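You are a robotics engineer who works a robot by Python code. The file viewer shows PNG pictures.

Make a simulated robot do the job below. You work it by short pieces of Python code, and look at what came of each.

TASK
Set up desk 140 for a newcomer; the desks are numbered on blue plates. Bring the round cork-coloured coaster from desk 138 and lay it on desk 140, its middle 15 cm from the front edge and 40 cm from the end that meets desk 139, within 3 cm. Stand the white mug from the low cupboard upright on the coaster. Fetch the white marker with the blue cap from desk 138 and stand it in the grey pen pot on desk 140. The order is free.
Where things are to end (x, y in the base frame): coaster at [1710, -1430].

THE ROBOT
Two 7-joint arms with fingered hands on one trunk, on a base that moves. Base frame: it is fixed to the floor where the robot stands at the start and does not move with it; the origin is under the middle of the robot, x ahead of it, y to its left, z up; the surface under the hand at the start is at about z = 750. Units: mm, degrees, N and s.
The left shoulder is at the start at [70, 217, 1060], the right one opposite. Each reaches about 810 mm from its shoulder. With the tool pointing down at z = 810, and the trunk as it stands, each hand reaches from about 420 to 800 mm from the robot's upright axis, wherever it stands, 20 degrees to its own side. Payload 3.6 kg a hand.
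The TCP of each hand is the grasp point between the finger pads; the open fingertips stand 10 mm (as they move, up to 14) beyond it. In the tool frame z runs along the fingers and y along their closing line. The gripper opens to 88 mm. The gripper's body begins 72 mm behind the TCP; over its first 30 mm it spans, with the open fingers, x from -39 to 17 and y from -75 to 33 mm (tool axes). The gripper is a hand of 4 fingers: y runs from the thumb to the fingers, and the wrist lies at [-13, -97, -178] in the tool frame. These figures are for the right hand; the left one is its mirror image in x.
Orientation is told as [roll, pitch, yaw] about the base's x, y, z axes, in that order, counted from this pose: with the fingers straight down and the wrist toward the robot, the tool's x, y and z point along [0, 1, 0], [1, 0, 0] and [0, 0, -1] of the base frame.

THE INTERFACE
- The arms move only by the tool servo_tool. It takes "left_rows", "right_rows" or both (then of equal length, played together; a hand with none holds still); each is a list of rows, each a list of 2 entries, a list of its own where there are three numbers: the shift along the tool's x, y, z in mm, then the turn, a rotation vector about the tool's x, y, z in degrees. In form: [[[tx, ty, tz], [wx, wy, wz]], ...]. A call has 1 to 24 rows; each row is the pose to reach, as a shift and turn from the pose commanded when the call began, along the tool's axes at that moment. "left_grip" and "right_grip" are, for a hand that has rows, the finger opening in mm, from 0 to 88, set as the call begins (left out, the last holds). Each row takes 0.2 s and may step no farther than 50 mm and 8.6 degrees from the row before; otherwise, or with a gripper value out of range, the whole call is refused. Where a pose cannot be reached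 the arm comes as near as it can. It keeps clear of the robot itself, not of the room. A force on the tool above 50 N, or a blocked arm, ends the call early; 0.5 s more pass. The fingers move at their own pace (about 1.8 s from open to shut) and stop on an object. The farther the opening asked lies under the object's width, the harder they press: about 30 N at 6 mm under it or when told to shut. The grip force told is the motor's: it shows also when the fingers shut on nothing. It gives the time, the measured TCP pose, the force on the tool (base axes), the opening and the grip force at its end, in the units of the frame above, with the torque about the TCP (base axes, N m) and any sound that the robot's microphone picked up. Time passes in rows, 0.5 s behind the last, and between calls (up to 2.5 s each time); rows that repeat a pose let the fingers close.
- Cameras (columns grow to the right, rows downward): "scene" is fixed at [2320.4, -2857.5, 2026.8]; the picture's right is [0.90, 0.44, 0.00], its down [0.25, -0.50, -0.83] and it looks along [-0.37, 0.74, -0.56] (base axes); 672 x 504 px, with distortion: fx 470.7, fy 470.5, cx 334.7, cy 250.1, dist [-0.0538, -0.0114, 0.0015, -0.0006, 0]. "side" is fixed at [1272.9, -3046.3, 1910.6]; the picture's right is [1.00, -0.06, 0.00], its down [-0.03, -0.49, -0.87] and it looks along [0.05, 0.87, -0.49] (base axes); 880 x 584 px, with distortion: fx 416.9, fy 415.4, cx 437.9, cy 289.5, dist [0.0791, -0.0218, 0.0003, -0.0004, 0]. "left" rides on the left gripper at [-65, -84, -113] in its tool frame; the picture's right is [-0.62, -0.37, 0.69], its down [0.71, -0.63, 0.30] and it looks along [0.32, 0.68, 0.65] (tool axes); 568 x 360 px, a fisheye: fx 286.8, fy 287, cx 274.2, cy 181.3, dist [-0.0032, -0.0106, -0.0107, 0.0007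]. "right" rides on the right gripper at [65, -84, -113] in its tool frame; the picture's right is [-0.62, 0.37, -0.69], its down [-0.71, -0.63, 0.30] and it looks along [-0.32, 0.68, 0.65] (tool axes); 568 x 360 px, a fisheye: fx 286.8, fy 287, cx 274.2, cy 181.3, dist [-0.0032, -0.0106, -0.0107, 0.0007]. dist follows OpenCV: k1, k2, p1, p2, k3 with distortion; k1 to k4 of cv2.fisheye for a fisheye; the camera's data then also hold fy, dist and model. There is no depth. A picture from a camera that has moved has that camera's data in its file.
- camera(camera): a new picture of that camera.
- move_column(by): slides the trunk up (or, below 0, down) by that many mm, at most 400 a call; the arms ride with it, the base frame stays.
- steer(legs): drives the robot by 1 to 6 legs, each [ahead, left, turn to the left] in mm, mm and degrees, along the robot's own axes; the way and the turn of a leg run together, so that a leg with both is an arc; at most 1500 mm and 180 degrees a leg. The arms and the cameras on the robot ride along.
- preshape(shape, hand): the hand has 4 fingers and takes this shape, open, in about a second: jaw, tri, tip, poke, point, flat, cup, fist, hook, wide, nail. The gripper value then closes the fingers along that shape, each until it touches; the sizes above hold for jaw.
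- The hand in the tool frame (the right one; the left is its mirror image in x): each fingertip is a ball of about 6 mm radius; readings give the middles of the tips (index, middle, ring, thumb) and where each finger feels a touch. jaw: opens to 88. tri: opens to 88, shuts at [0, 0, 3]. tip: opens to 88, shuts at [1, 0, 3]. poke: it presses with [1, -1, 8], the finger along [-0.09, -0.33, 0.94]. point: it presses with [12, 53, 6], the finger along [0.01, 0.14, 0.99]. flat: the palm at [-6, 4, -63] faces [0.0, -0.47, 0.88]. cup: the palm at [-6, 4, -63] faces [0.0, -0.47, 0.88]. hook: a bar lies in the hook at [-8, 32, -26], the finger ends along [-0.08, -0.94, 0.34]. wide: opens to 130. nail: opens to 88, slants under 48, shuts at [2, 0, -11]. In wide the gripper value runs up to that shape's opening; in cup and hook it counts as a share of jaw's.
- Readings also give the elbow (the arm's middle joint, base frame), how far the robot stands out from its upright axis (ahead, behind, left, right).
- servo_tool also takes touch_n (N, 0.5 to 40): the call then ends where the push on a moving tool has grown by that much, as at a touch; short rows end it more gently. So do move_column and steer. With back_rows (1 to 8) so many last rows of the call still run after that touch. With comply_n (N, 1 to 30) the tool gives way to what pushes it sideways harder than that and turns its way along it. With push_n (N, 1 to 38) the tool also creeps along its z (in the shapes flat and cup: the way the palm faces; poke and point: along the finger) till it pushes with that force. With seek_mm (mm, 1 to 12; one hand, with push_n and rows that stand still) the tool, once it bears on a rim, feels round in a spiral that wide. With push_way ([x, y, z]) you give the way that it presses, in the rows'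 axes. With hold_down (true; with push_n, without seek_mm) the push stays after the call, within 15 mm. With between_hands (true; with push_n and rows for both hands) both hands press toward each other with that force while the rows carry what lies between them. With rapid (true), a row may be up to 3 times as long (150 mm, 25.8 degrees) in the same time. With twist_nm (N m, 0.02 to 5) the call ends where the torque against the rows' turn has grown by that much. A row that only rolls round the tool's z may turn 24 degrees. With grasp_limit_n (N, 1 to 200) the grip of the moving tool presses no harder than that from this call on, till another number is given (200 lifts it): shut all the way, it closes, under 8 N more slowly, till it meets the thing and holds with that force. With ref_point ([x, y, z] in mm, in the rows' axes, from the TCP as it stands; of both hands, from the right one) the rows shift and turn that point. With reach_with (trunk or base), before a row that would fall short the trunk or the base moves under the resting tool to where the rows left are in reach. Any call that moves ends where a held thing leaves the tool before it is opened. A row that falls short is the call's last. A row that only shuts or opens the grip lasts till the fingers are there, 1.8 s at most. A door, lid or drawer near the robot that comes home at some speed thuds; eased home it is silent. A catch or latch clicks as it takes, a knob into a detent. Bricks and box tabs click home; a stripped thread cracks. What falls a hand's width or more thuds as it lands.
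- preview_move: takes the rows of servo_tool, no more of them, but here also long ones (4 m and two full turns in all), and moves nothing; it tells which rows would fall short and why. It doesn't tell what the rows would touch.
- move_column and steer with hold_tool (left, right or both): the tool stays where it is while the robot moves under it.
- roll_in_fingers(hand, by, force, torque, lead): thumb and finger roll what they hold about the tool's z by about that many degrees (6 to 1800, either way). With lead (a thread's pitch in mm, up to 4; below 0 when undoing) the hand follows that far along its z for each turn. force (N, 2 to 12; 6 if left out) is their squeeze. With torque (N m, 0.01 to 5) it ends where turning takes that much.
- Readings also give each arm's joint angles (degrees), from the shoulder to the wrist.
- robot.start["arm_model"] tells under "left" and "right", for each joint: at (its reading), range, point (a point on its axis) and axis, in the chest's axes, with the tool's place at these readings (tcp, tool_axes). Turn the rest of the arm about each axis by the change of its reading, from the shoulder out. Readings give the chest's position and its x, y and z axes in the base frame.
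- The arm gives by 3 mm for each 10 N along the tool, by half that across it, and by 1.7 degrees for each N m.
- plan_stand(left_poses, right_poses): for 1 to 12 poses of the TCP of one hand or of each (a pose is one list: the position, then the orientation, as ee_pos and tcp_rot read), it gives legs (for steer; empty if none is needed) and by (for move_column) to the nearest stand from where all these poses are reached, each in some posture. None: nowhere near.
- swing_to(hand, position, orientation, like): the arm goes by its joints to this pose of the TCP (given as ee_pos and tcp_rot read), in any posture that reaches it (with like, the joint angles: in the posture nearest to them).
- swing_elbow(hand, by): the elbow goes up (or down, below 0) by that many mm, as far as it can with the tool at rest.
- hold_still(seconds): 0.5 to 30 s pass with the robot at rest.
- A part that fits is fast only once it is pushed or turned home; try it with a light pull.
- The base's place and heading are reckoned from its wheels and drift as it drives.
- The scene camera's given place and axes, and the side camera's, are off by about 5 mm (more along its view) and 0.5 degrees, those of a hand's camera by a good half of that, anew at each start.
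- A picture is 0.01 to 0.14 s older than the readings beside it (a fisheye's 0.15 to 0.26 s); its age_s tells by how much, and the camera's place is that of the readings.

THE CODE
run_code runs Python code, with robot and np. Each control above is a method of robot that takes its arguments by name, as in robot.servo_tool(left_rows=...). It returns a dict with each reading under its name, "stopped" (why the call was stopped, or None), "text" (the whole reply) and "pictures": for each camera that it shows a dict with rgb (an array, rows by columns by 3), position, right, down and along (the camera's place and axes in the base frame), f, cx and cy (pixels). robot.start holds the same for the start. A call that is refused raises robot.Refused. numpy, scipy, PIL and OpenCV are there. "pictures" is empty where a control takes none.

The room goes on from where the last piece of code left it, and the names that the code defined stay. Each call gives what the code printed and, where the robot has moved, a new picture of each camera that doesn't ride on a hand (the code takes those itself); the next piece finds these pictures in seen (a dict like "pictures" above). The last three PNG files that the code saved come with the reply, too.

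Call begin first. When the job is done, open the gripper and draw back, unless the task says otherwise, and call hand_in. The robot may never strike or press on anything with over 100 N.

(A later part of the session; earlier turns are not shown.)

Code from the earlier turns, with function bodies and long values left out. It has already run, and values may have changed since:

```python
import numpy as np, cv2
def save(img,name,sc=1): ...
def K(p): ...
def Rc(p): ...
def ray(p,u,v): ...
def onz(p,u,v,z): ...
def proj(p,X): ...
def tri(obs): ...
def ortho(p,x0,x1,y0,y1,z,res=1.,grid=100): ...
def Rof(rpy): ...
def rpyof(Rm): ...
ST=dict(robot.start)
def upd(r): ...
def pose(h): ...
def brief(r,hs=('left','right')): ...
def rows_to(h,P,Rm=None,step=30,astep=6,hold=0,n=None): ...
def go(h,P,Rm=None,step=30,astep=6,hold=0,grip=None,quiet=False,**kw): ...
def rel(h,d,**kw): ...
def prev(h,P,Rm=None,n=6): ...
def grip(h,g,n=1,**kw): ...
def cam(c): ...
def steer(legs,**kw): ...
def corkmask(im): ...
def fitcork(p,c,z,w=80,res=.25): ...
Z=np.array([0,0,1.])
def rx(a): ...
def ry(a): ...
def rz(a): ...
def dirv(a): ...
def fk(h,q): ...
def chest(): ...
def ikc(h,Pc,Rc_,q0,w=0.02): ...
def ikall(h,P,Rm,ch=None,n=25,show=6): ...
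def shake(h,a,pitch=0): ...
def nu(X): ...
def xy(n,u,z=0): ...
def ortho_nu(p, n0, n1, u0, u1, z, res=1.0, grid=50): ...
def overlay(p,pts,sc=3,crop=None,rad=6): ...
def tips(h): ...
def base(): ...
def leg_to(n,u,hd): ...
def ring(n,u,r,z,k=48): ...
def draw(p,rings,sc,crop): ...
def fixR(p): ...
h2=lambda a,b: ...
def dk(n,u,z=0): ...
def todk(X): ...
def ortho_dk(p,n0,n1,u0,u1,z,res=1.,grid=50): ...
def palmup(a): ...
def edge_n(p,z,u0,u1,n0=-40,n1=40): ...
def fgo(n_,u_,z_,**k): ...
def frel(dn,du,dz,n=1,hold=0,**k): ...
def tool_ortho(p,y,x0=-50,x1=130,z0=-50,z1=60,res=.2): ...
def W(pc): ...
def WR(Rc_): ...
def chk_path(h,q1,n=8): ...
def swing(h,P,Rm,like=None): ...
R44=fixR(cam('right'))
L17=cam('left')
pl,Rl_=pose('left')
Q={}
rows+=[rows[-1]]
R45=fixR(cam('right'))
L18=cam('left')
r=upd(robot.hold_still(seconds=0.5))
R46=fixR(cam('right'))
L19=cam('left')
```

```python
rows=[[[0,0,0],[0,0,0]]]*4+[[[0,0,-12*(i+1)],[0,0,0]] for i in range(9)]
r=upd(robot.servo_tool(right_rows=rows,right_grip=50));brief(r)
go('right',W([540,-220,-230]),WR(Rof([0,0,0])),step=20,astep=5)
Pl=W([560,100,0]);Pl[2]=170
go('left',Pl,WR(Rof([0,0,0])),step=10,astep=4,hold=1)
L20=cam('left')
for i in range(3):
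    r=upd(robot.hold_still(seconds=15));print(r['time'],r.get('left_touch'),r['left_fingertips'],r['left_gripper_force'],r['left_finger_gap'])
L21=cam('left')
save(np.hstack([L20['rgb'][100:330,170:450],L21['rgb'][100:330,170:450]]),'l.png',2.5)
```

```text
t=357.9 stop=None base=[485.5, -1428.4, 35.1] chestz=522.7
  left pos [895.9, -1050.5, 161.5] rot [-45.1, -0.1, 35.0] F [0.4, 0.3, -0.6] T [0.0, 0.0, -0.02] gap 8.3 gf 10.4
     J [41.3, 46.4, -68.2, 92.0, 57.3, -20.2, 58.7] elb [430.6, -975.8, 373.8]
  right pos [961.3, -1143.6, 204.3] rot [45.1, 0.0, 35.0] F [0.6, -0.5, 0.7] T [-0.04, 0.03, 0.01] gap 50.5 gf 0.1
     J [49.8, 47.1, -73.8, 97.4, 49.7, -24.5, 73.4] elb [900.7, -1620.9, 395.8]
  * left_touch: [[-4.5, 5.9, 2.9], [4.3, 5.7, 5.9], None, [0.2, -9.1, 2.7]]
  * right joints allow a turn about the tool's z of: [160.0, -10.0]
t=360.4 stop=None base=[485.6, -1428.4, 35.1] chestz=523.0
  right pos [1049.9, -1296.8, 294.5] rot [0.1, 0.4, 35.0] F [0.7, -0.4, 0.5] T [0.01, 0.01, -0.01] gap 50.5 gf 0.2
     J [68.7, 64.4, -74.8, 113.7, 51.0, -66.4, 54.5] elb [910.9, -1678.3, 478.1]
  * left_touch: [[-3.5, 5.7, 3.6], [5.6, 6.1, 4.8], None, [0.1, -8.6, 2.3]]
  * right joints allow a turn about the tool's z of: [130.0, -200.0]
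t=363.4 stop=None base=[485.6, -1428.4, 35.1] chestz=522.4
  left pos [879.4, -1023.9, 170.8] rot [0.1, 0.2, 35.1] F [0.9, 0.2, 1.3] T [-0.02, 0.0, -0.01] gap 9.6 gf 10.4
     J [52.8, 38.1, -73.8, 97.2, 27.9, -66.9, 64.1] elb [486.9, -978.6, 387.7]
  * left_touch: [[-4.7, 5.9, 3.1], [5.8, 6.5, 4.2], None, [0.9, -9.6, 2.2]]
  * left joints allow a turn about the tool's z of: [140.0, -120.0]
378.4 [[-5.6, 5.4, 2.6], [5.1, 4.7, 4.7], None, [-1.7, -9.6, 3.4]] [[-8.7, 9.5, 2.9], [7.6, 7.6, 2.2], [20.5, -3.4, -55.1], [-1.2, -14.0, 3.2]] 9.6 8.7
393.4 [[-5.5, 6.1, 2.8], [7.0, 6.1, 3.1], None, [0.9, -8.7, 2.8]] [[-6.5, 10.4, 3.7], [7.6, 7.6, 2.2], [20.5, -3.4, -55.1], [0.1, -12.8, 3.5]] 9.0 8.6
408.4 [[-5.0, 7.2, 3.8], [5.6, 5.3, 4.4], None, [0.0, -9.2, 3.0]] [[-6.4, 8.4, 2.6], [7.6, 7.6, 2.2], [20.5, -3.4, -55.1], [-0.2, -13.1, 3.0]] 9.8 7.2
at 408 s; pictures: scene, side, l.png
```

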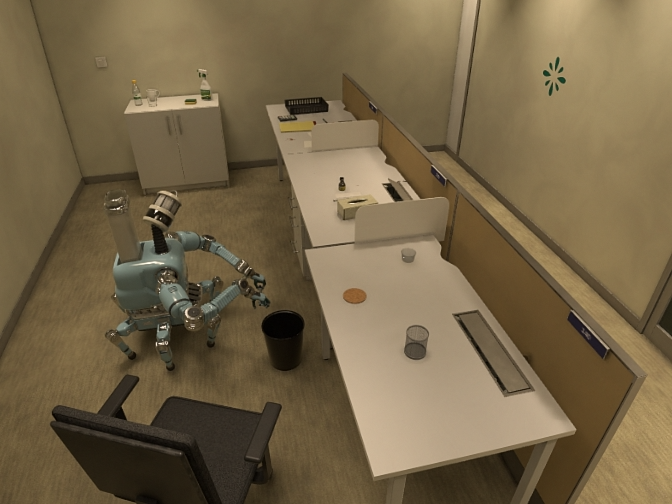

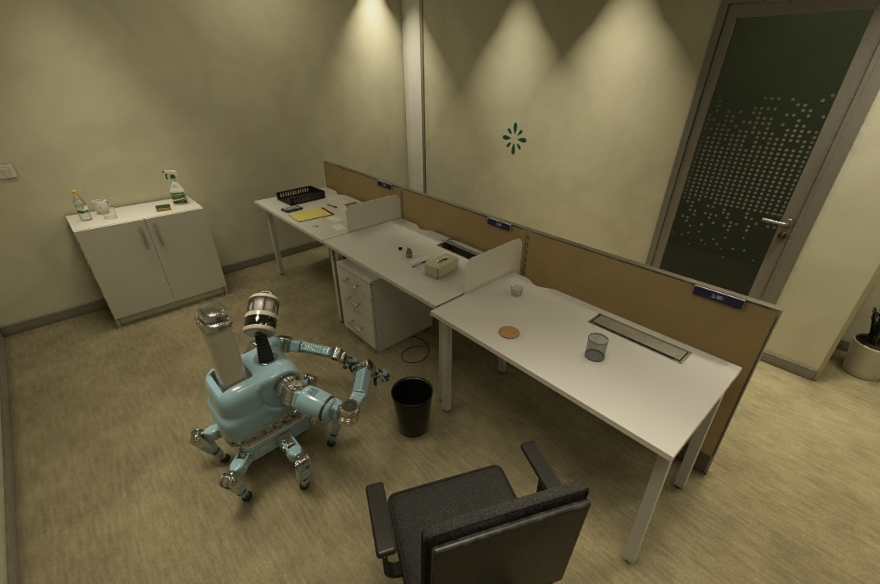

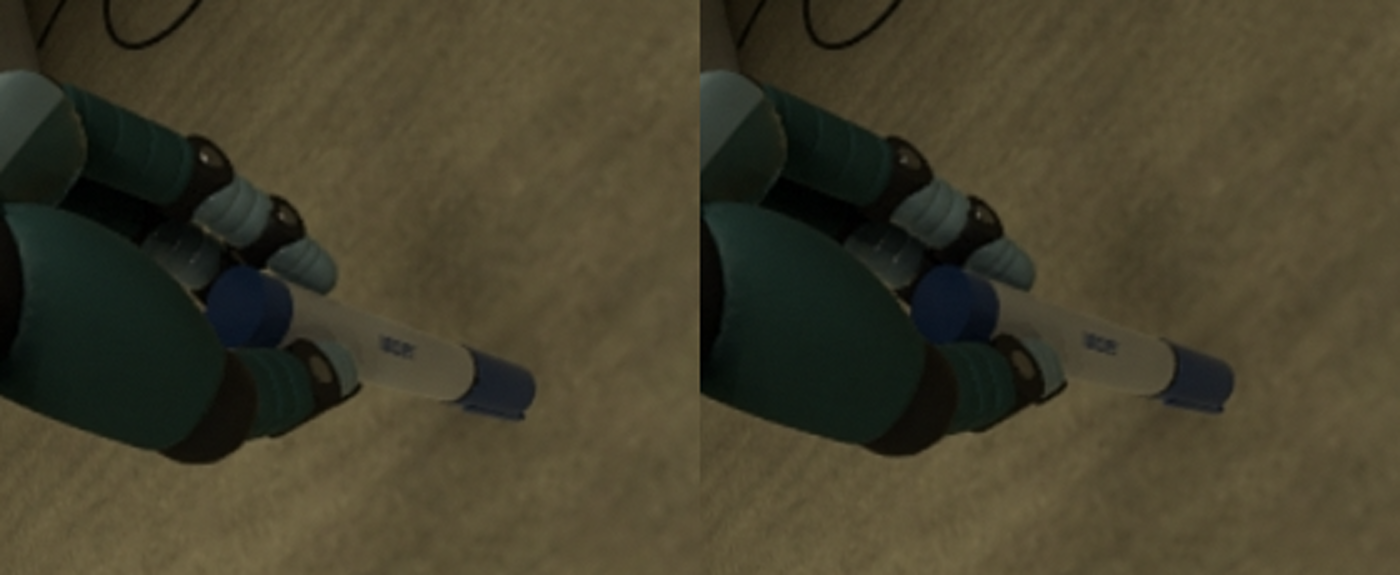

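```python
go('left',W([540,170,-200]),WR(Rof([0,0,0])),step=20,quiet=True)
r=upd(robot.move_column(by=400));r=upd(robot.move_column(by=290));brief(r)
def go2(PL,RL,PR,RR_,step=25,astep=5):
    n=max(len(rows_to('left',PL,RL,step,astep)),len(rows_to('right',PR,RR_,step,astep)));n=min(n,23)
    r=upd(robot.servo_tool(left_rows=rows_to('left',PL,RL,n=n,hold=1),right_rows=rows_to('right',PR,RR_,n=n,hold=1)));brief(r);print(r['stands out']);return r
go2(W([540,150,-60]),WR(Rof([0,0,0])),W([500,-120,-60]),WR(Rof([0,0,0])))
steer([[-550,0,0],[0,-700,0]])
r=upd(robot.hold_still(seconds=0.5))
R47=fixR(cam('right'));L22=cam('left');save(R47['rgb'],'r.png',2);save(L22['rgb'],'l.png',2)
```

```text
t=420.7 stop=None base=[485.6, -1428.4, 35.1] chestz=1211.9
  left pos [822.1, -978.0, 1012.0] rot [0.0, -0.2, 35.1] F [-0.1, 0.2, -0.4] T [-0.01, -0.05, 0.03] gap 8.7 gf 10.2
     J [63.4, 55.4, -64.1, 115.3, 47.3, -78.0, 56.3] elb [424.3, -940.7, 1145.1]
  right pos [1050.2, -1296.2, 984.1] rot [0.2, 0.4, 35.2] F [-1.3, -0.2, 0.0] T [0.02, -0.03, -0.01] gap 50.5 gf 0.0
     J [70.6, 64.5, -76.6, 113.8, 51.6, -66.1, 54.9] elb [912.9, -1679.3, 1171.4]
  * left_touch: [[-4.3, 6.4, 2.4], [5.9, 4.9, 3.4], None, [0.9, -8.9, 3.8]]
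t=423.0 stop=None base=[485.6, -1428.4, 35.1] chestz=1217.1
  left pos [835.2, -997.3, 1152.3] rot [0.2, 0.3, 35.2] F [-0.5, 0.0, -0.7] T [0.02, -0.01, 0.03] gap 8.7 gf 9.9
     J [77.6, 46.4, -56.1, 110.2, 58.3, -95.5, 52.2] elb [477.5, -941.1, 1188.8]
  right pos [953.1, -1236.4, 1151.9] rot [0.0, -0.2, 35.1] F [-0.3, -0.7, -0.8] T [0.0, -0.01, 0.01] gap 50.5 gf 0.1
     J [88.2, 48.6, -67.8, 118.2, 64.1, -94.0, 63.8] elb [936.2, -1606.1, 1222.6]
  * left_touch: [[-3.7, 5.9, 2.3], [5.9, 5.1, 2.8], None, [0.8, -9.2, 3.1]]
  * left joints allow a turn about the tool's z of: [150.0, -130.0]
  * right joints allow a turn about the tool's z of: [140.0, -200.0]
[580.0, 336.0, 477.0, 478.0]
t=439.4 stop=None base=[401.6, -2330.1, 33.3] chestz=1216.8
  left pos [775.5, -1909.8, 1152.6] rot [0.1, 0.1, 33.0] F [-0.6, -0.1, -0.7] T [-0.01, 0.0, 0.01] gap 8.4 gf 9.7
     J [77.5, 46.3, -56.1, 110.2, 58.3, -95.5, 52.2] elb [418.6, -1839.4, 1186.7]
  right pos [885.9, -2154.6, 1152.4] rot [-0.1, -0.3, 33.0] F [-0.3, -0.8, -0.3] T [0.04, -0.02, -0.03] gap 50.5 gf 0.0
     J [88.1, 48.6, -67.8, 118.3, 64.0, -94.1, 63.7] elb [854.6, -2518.9, 1219.5]
  * left_touch: [[-5.0, 5.8, 3.4], [5.3, 4.6, 4.2], None, [0.3, -8.5, 2.4]]
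[580.0, 336.0, 476.0, 479.0]
at 440 s; pictures: scene, side, r.png, l.png
```

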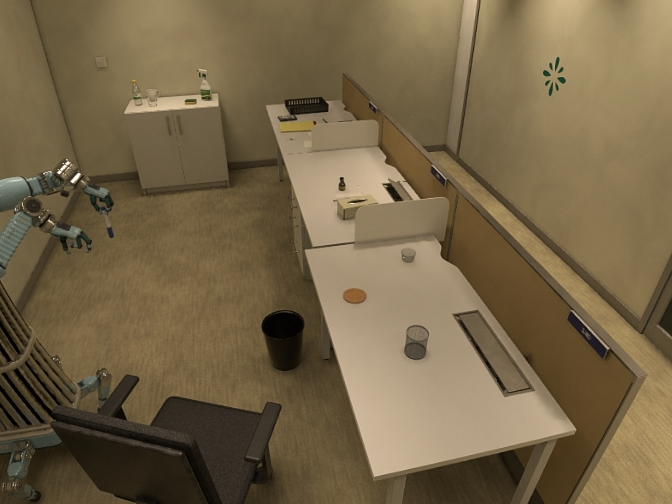

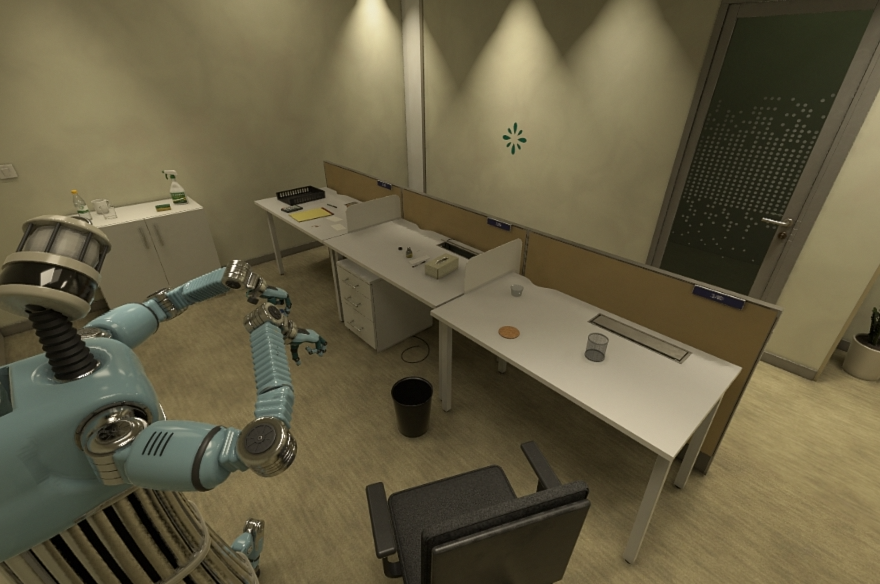

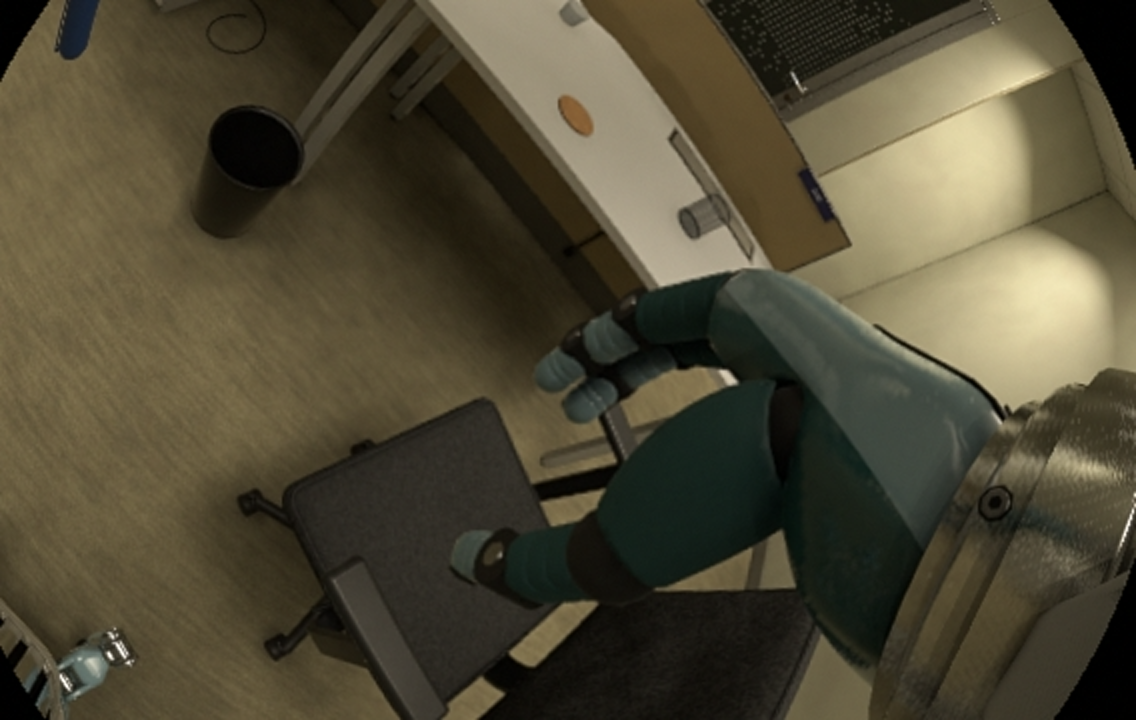

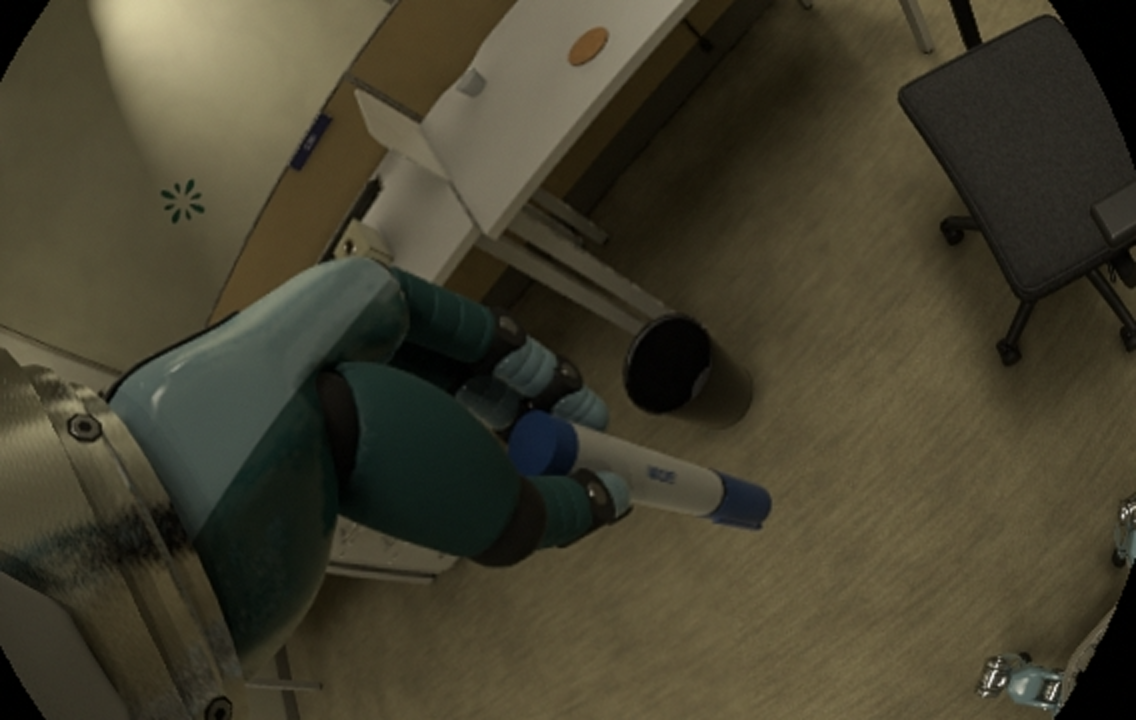

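```python
def torb(X):
    b=ST['robot x, y, heading'];d=np.array(X)-[b[0],b[1],0];return np.array([d@dirv(b[2]),d@dirv(b[2]-90),X[2]])
def ortho_rb(p,n0,n1,u0,u1,z,res=1.,grid=100):
    b=ST['robot x, y, heading'];q=dict(p);M=np.stack([dirv(b[2]-90),dirv(b[2]),Z],0)
    for k in('right','down','along'): q[k]=M@np.array(p[k])
    q['position']=M@(p['position']-[b[0],b[1],0])
    return ortho(q,u0,u1,n0,n1,z,res,grid)
for nm,uv,z in [('caster1',(277,647),30),('caster2',(250,503),30),('arm front',(345,568),660),('arm rear',(425,715),660),('knee',(120,648),220),('desk corner',(410,-10),740),('coaster',(576,115),745),('bin',(256,147),262)]:
    print(nm,torb(onz(R47,*h2(*uv),z)).round())
print(torb(onz(L22,*h2(588,46),745)).round(),torb(onz(L22,*h2(488,234),740)).round())
```

```text
caster1 [520. 454.  30.]
caster2 [737. 226.  30.]
arm front [587. 264. 660.]
arm rear [495. 446. 660.]
knee [316. 163. 220.]
desk corner [1331. -296.  740.]
coaster [1504.   88.  745.]
bin [1220. -325.  262.]
[1499.   87.  745.] [1352. -312.  740.]
at 440 s; pictures: none, as the robot has not moved
```

```python
steer([[20,0,0],[0,-1400,0]])
r=upd(robot.hold_still(seconds=0.5))
R48=fixR(cam('right'));L23=cam('left');save(R48['rgb'],'r.png',2);save(L23['rgb'],'l.png',2)
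save(np.hstack([ortho_rb(L23,0,2200,-1500,300,740,3,200),ortho_rb(R48,0,2200,-700,1000,0,3,200)]),'c.png')
```

```text
t=459.1 stop=None base=[1208.6, -3496.5, 31.8] chestz=1217.8
  left pos [1582.1, -3086.8, 1149.9] rot [0.1, 0.2, 31.8] F [0.1, 0.2, -0.4] T [0.0, 0.02, -0.03] gap 8.2 gf 10.1
     J [77.5, 46.3, -56.1, 110.2, 58.3, -95.5, 52.2] elb [1227.3, -3008.1, 1186.6]
  right pos [1687.8, -3333.9, 1152.6] rot [0.0, -0.3, 31.8] F [0.4, 1.4, 0.6] T [0.0, -0.05, 0.03] gap 50.5 gf 0.0
     J [88.1, 48.6, -67.8, 118.3, 64.0, -94.1, 63.7] elb [1651.9, -3697.8, 1220.8]
  * left_touch: [[-3.9, 5.6, 4.1], [5.9, 5.5, 4.6], None, [1.2, -8.4, 2.9]]
[580.0, 329.0, 477.0, 479.0]
at 460 s; pictures: scene, side, r.png, l.png, c.png
```

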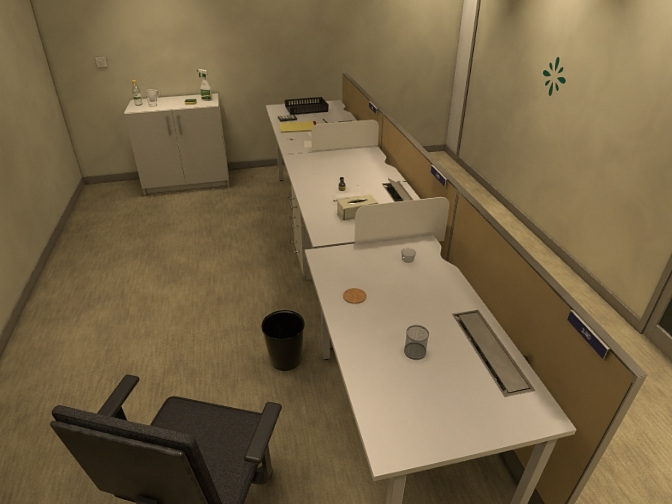

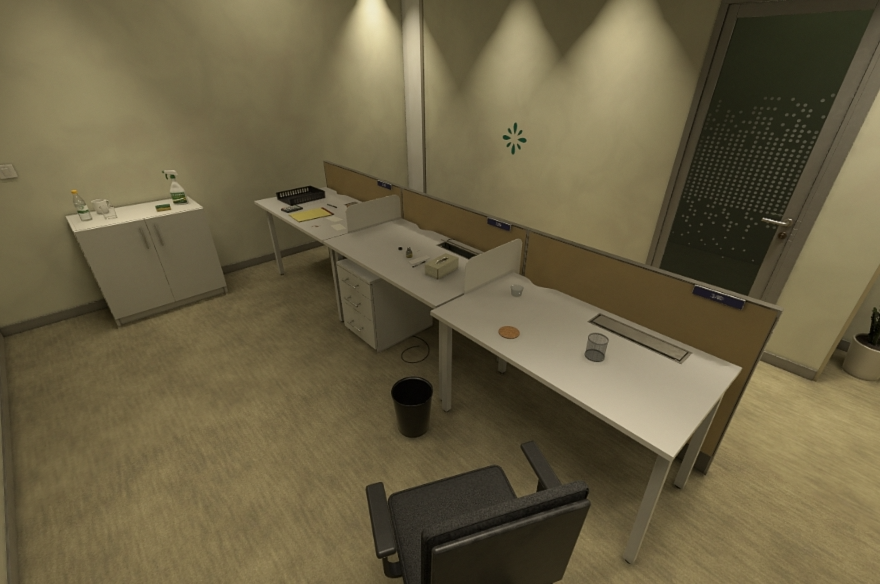

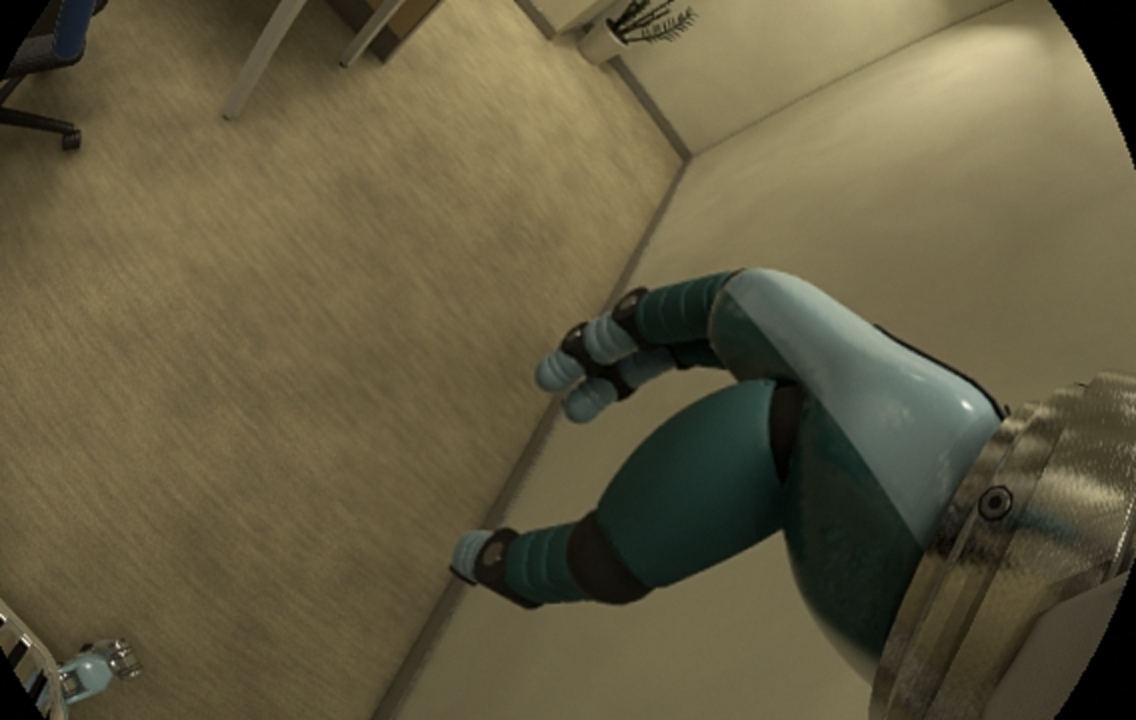

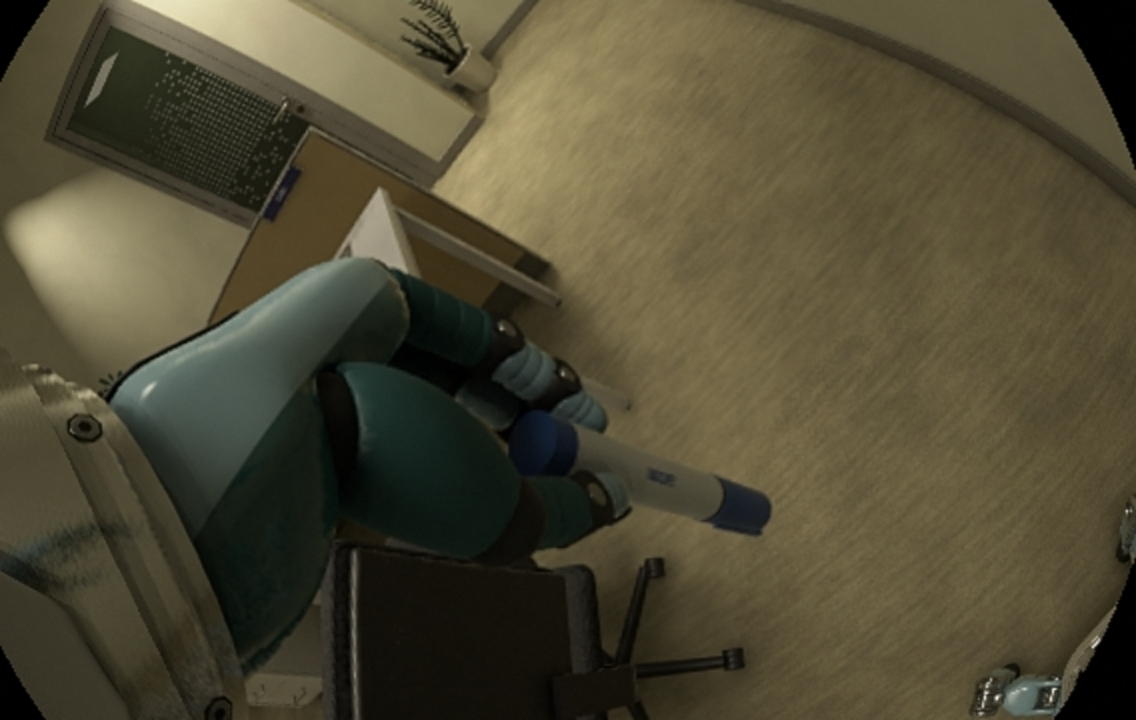

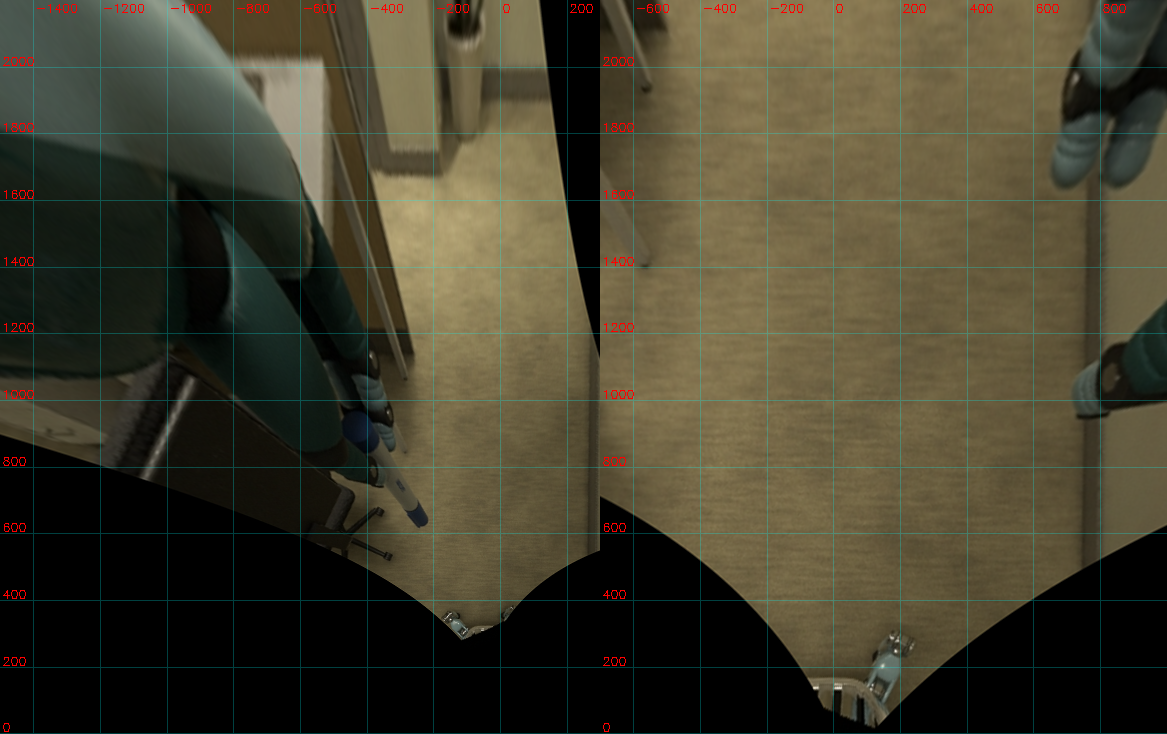

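```python
steer([[1500,0,0],[60,0,0],[0,0,90]])
r=upd(robot.hold_still(seconds=0.5))
R49=fixR(cam('right'));L24=cam('left');save(R49['rgb'],'r.png',2);save(L24['rgb'],'l.png',2)
save(np.hstack([ortho_rb(L24,200,1500,-600,700,740,2,100),ortho_rb(R49,200,1500,-600,700,740,2,100)]),'c.png')
```

```text
t=489.6 stop=None base=[2516.7, -2701.6, 118.7] chestz=1216.7
  left pos [2126.9, -2300.5, 1152.0] rot [0.1, 0.2, 118.8] F [-0.3, 0.1, -0.2] T [-0.01, -0.02, -0.02] gap 7.8 gf 10.3
     J [77.4, 46.3, -56.0, 110.2, 58.2, -95.5, 52.2] elb [2033.8, -2649.8, 1186.3]
  right pos [2379.4, -2207.7, 1151.2] rot [-0.2, -0.2, 118.8] F [0.5, -0.1, -0.4] T [0.0, -0.02, 0.01] gap 50.5 gf 0.0
     J [88.0, 48.6, -67.7, 118.3, 63.9, -94.1, 63.6] elb [2745.0, -2264.3, 1223.1]
  * left_touch: [[-6.0, 7.3, 2.5], [4.2, 4.4, 3.0], None, [-0.3, -9.5, 3.3]]
[581.0, 329.0, 477.0, 478.0]
at 490 s; pictures: scene, side, r.png, l.png, c.png
```

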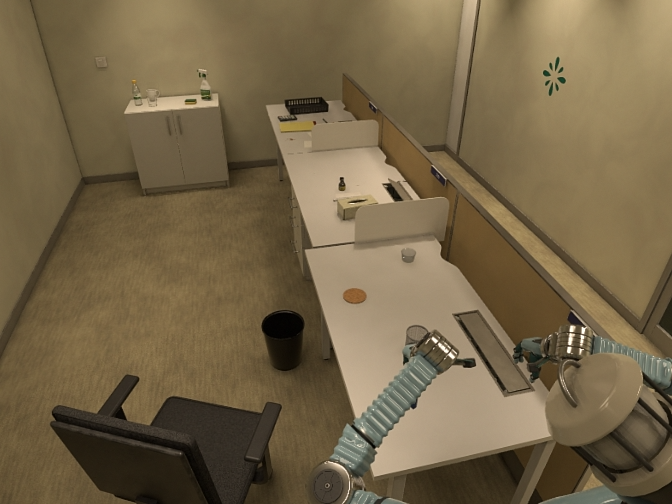

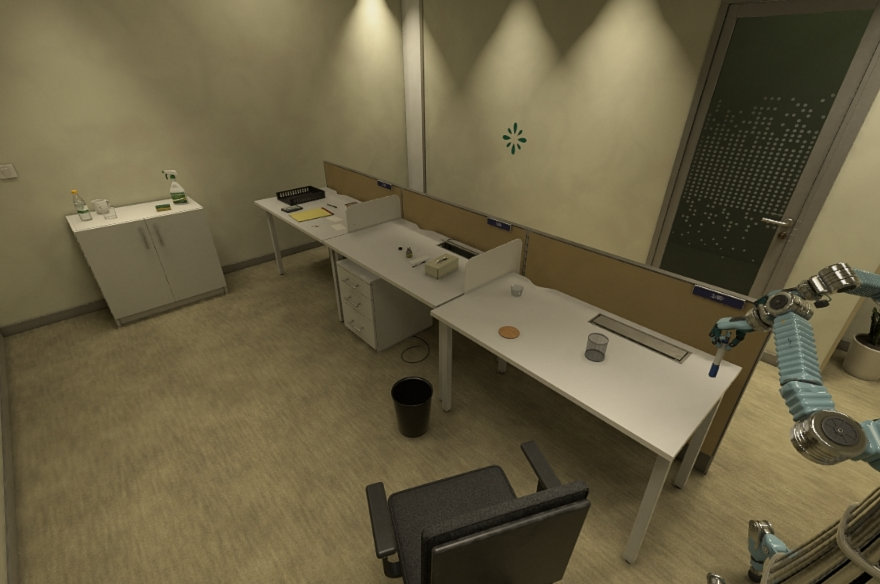

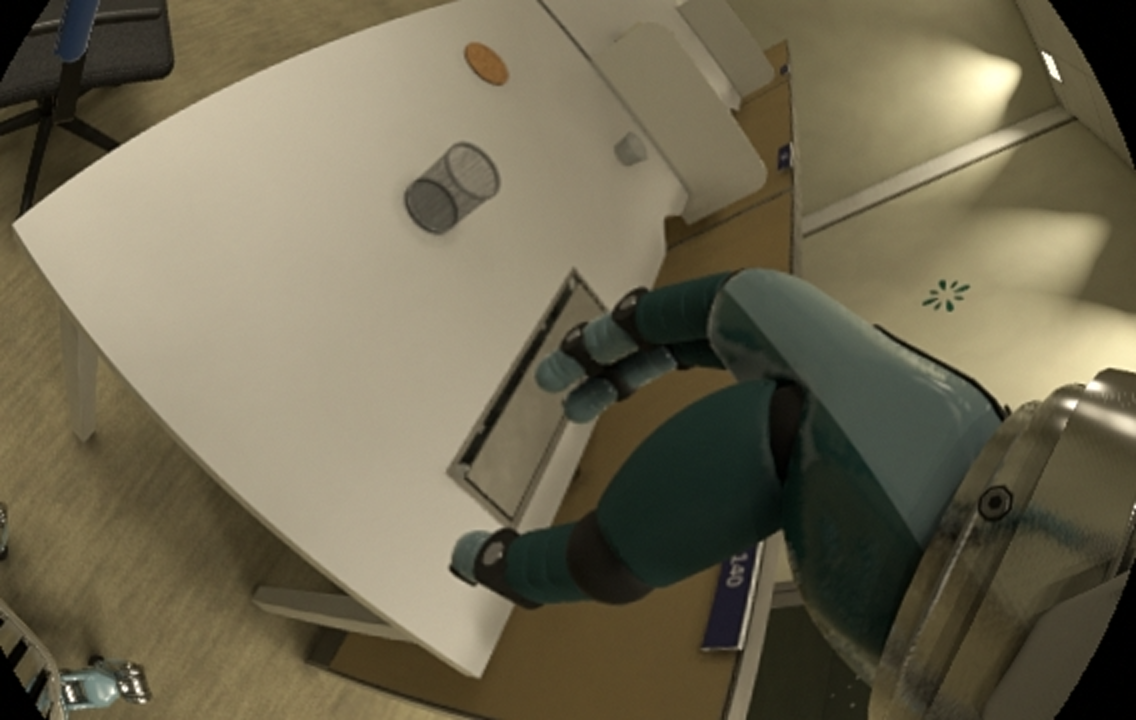

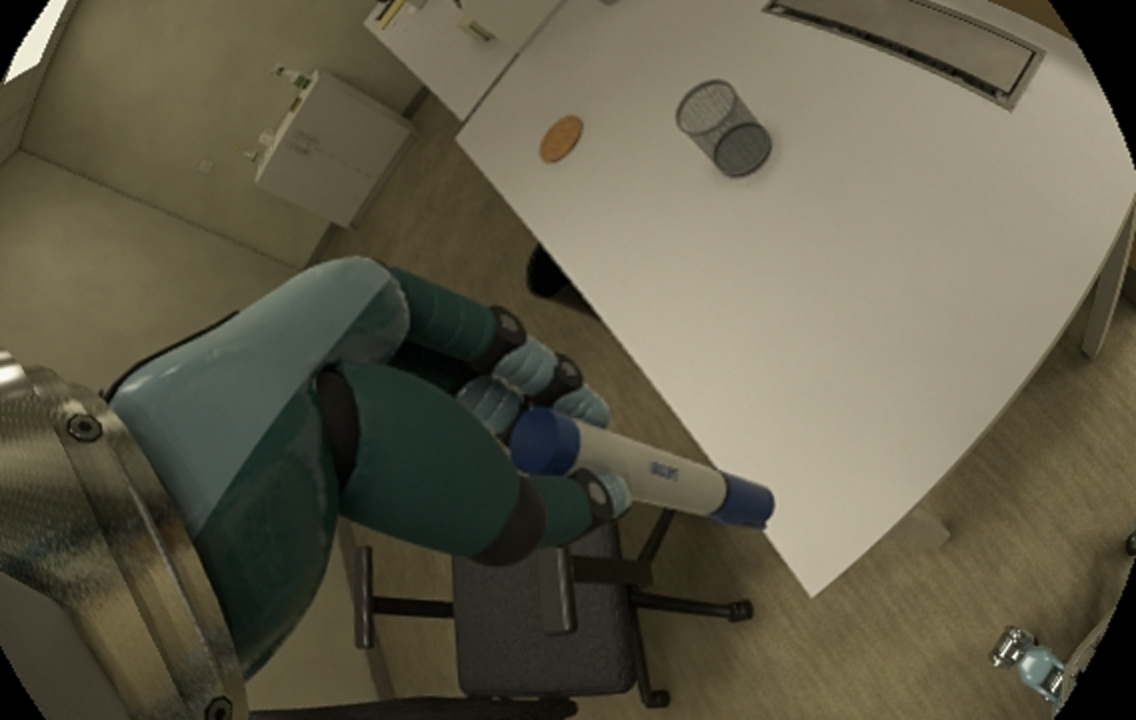

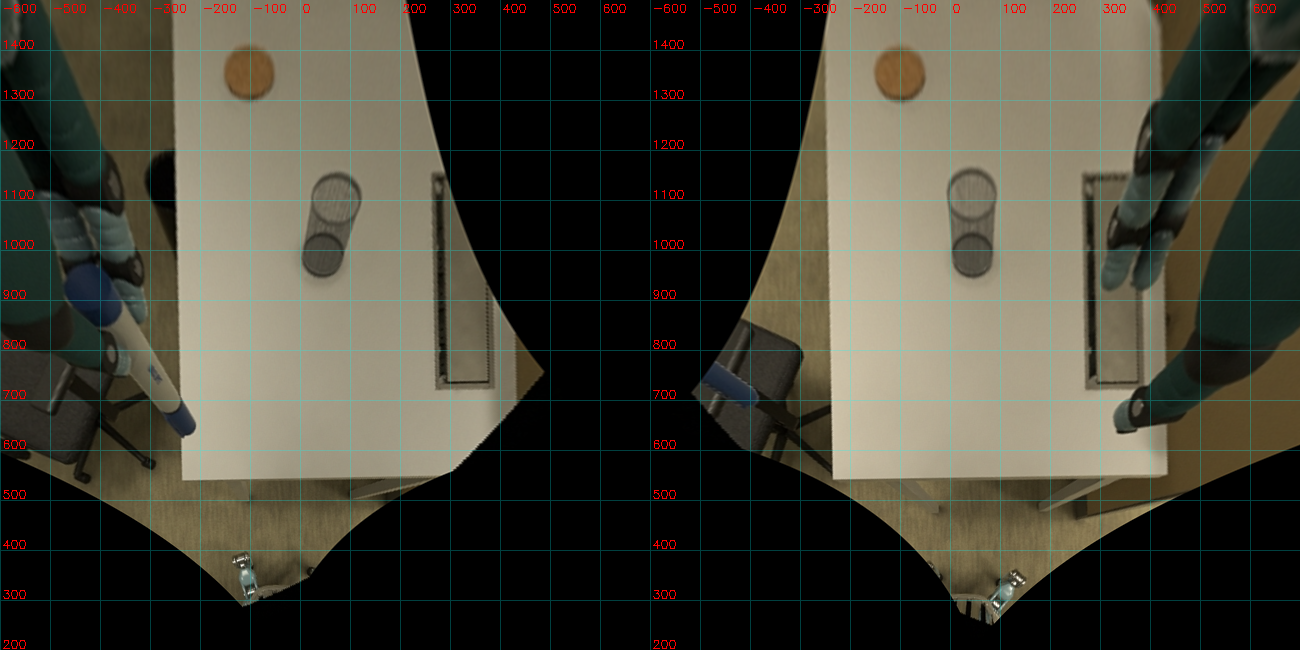

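```python
steer([[0,0,-30],[203,48,0]])
r=upd(robot.hold_still(seconds=0.5))
R50=fixR(cam('right'));L25=cam('left');save(R50['rgb'],'r.png',2);save(L25['rgb'],'l.png',2)
save(np.hstack([ortho_rb(L25,450,950,-650,-150,740,.8,50),ortho_rb(R50,450,950,-650,-150,740,.8,50)]),'c.png')
```

```text
t=497.4 stop=None base=[2473.4, -2497.0, 89.1] chestz=1215.9
  left pos [2331.3, -1956.7, 1151.8] rot [0.2, 0.1, 89.1] F [0.5, 0.8, -0.8] T [-0.02, 0.01, -0.03] gap 6.9 gf 10.3
     J [77.4, 46.3, -56.0, 110.2, 58.1, -95.5, 52.2] elb [2076.0, -2213.0, 1185.5]
  right pos [2596.9, -2002.2, 1153.2] rot [-0.2, -0.2, 89.1] F [0.1, 0.2, -0.6] T [-0.02, 0.01, -0.03] gap 50.5 gf 0.1
     J [88.0, 48.6, -67.7, 118.3, 63.9, -94.2, 63.6] elb [2884.9, -2229.5, 1218.0]
  * left_touch: [[-5.6, 6.4, 3.0], [4.5, 4.7, 4.7], None, [-0.4, -8.5, 3.7]]
[579.0, 324.0, 477.0, 478.0]
at 498 s; pictures: scene, side, r.png, l.png, c.png
```

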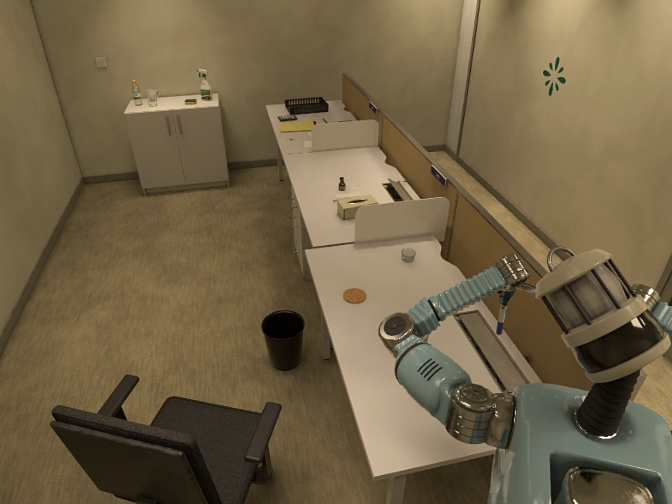

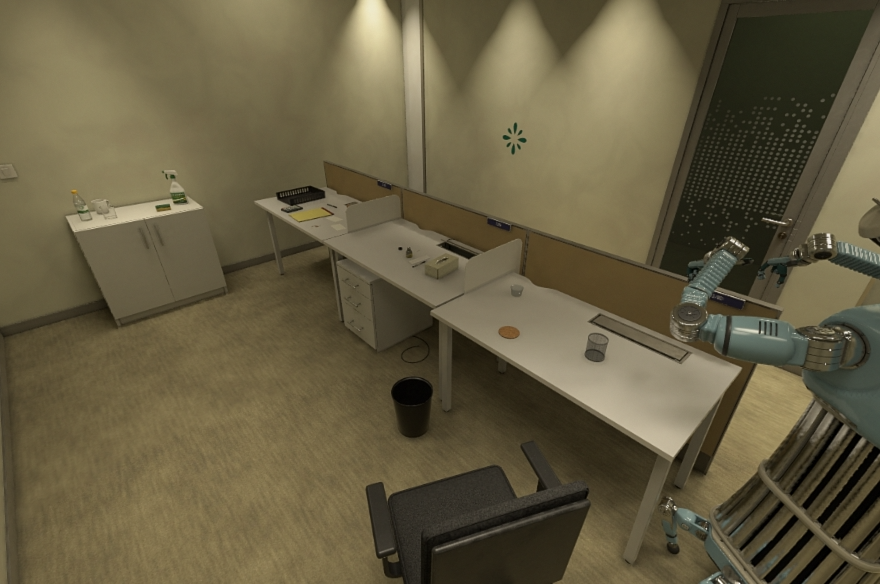

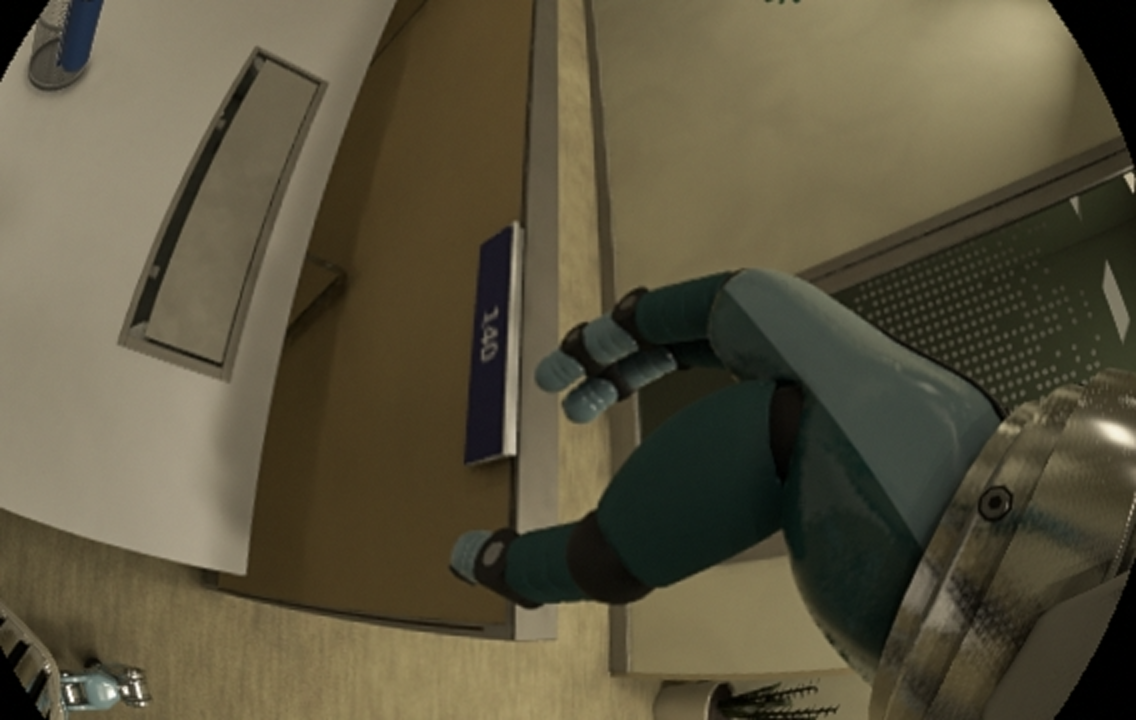

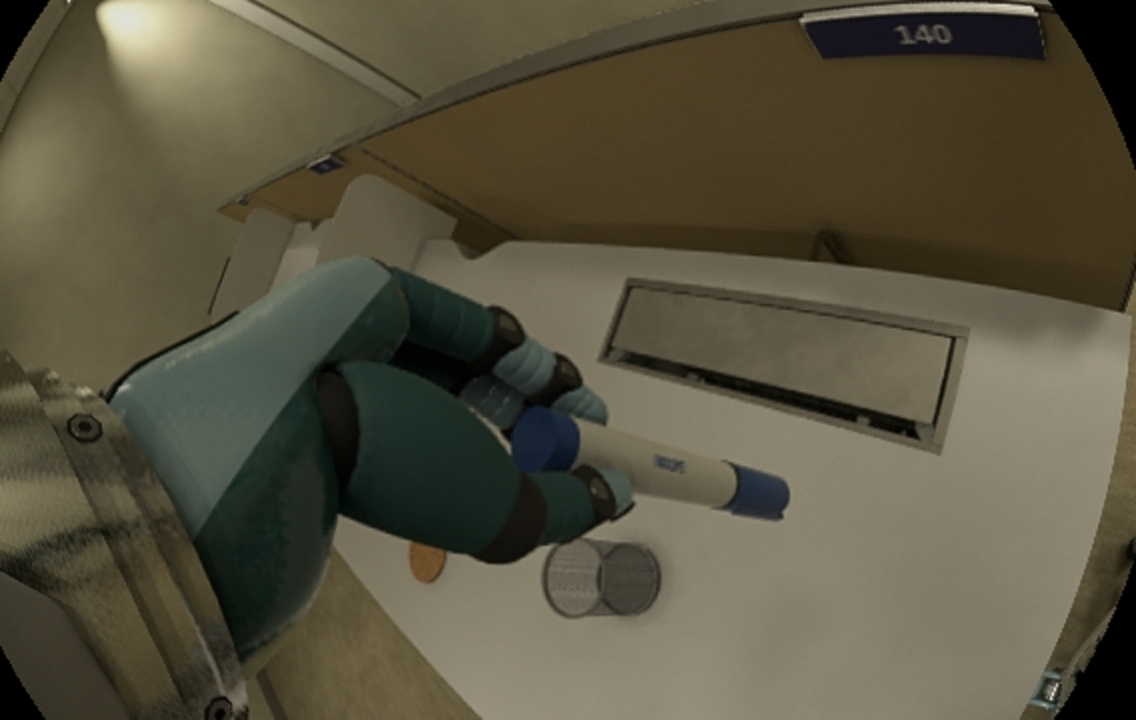

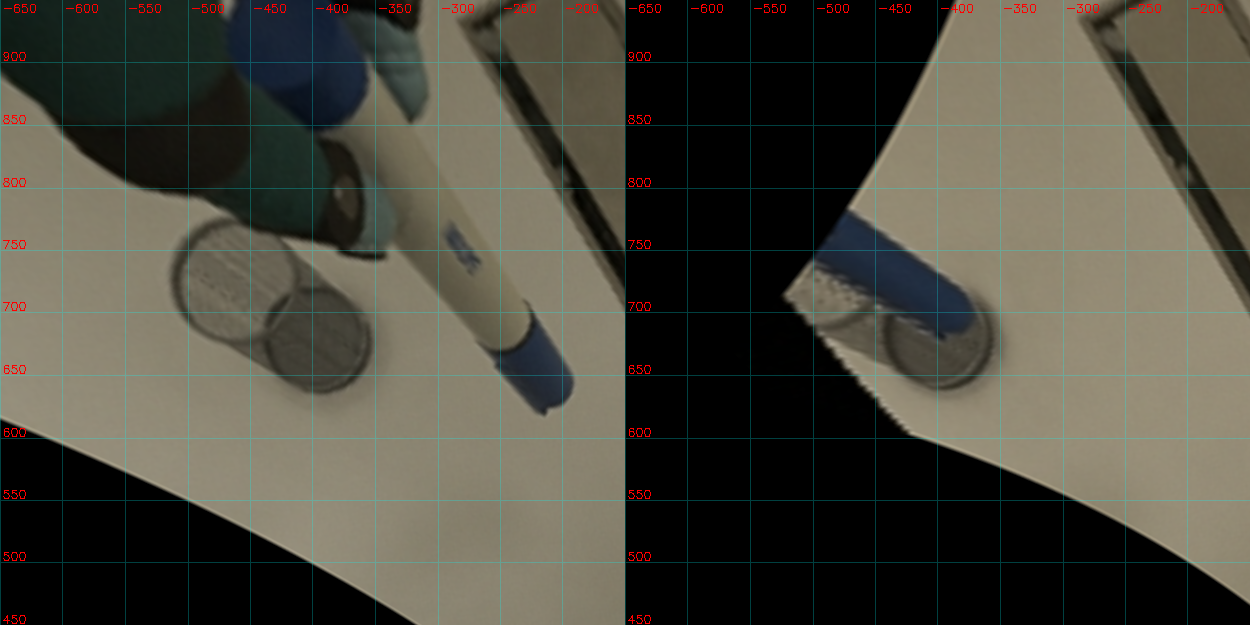

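```python
X,e=tri([(R50,*h2(74,58)),(L25,*h2(772,497))]);pl,Rl_=pose('left');Mt=Rl_.T@(X-pl);print(Mt,e)
b=ST['robot x, y, heading']
def rb(a,r_,z): b=ST['robot x, y, heading'];return np.array([b[0],b[1],0])+a*dirv(b[2])+r_*dirv(b[2]-90)+z*Z
POT=rb(679,-397,0);Rin=Rof([0,0,b[2]+16])
off=Rin@np.array([Mt[0],Mt[1],0])
prev('left',POT-off+Z*990,Rin);prev('left',POT-off+Z*855,Rin)
go('left',POT-off+Z*1060,Rin,step=20,astep=4)
go('left',POT-off+Z*985,Rin,step=15,hold=1)
r=upd(robot.hold_still(seconds=0.5))
L26=cam('left');R51=fixR(cam('right'));save(L26['rgb'],'l.png',2);save(R51['rgb'][0:160,0:200],'r.png',5)
S=cam('side');save(S['rgb'][250:380,540:680],'s.png',6)
```

```text
[-12.7  -4.3 110.4] [array([-0.4,  0.2]), array([-0.2, -0.5])]
every row is in reach
left fingertips at the last pose, as now bent (base frame): [[2079.0, -1801.0, 986.0], [2066.0, -1807.0, 986.0], [2055.0, -1821.0, 1044.0], [2079.0, -1824.0, 986.0]]
every row is in reach
left fingertips at the last pose, as now bent (base frame): [[2079.0, -1801.0, 851.0], [2066.0, -1807.0, 851.0], [2056.0, -1822.0, 909.0], [2079.0, -1825.0, 851.0]]
t=501.5 stop=None base=[2473.4, -2496.9, 89.1] chestz=1216.5
  left pos [2074.1, -1812.5, 1058.0] rot [-0.1, 0.0, 105.0] F [-0.4, 1.6, -0.3] T [-0.05, 0.0, -0.02] gap 9.2 gf 9.7
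     J [72.4, 49.1, -55.0, 63.2, 54.5, -69.4, 25.0] elb [2062.6, -2225.2, 1170.5]
  * left_touch: [[-6.2, 6.5, 2.6], [4.2, 5.3, 5.1], None, [-0.1, -8.7, 1.8]]
  * left joints allow a turn about the tool's z of: [50.0, -70.0]
t=503.1 stop=None base=[2473.4, -2496.9, 89.1] chestz=1218.3
  left pos [2074.4, -1811.4, 984.5] rot [-0.1, -0.1, 105.0] F [0.0, -0.2, -0.2] T [0.01, -0.01, -0.01] gap 9.3 gf 10.3
     J [65.5, 48.5, -57.0, 61.3, 53.4, -60.5, 26.9] elb [2068.5, -2228.3, 1150.9]
  * left_touch: [[-5.6, 7.0, 2.7], [3.2, 4.6, 5.2], None, [-0.7, -8.8, 3.0]]
  * left joints allow a turn about the tool's z of: [50.0, -70.0]
at 504 s; pictures: scene, side, l.png, r.png, s.png
```

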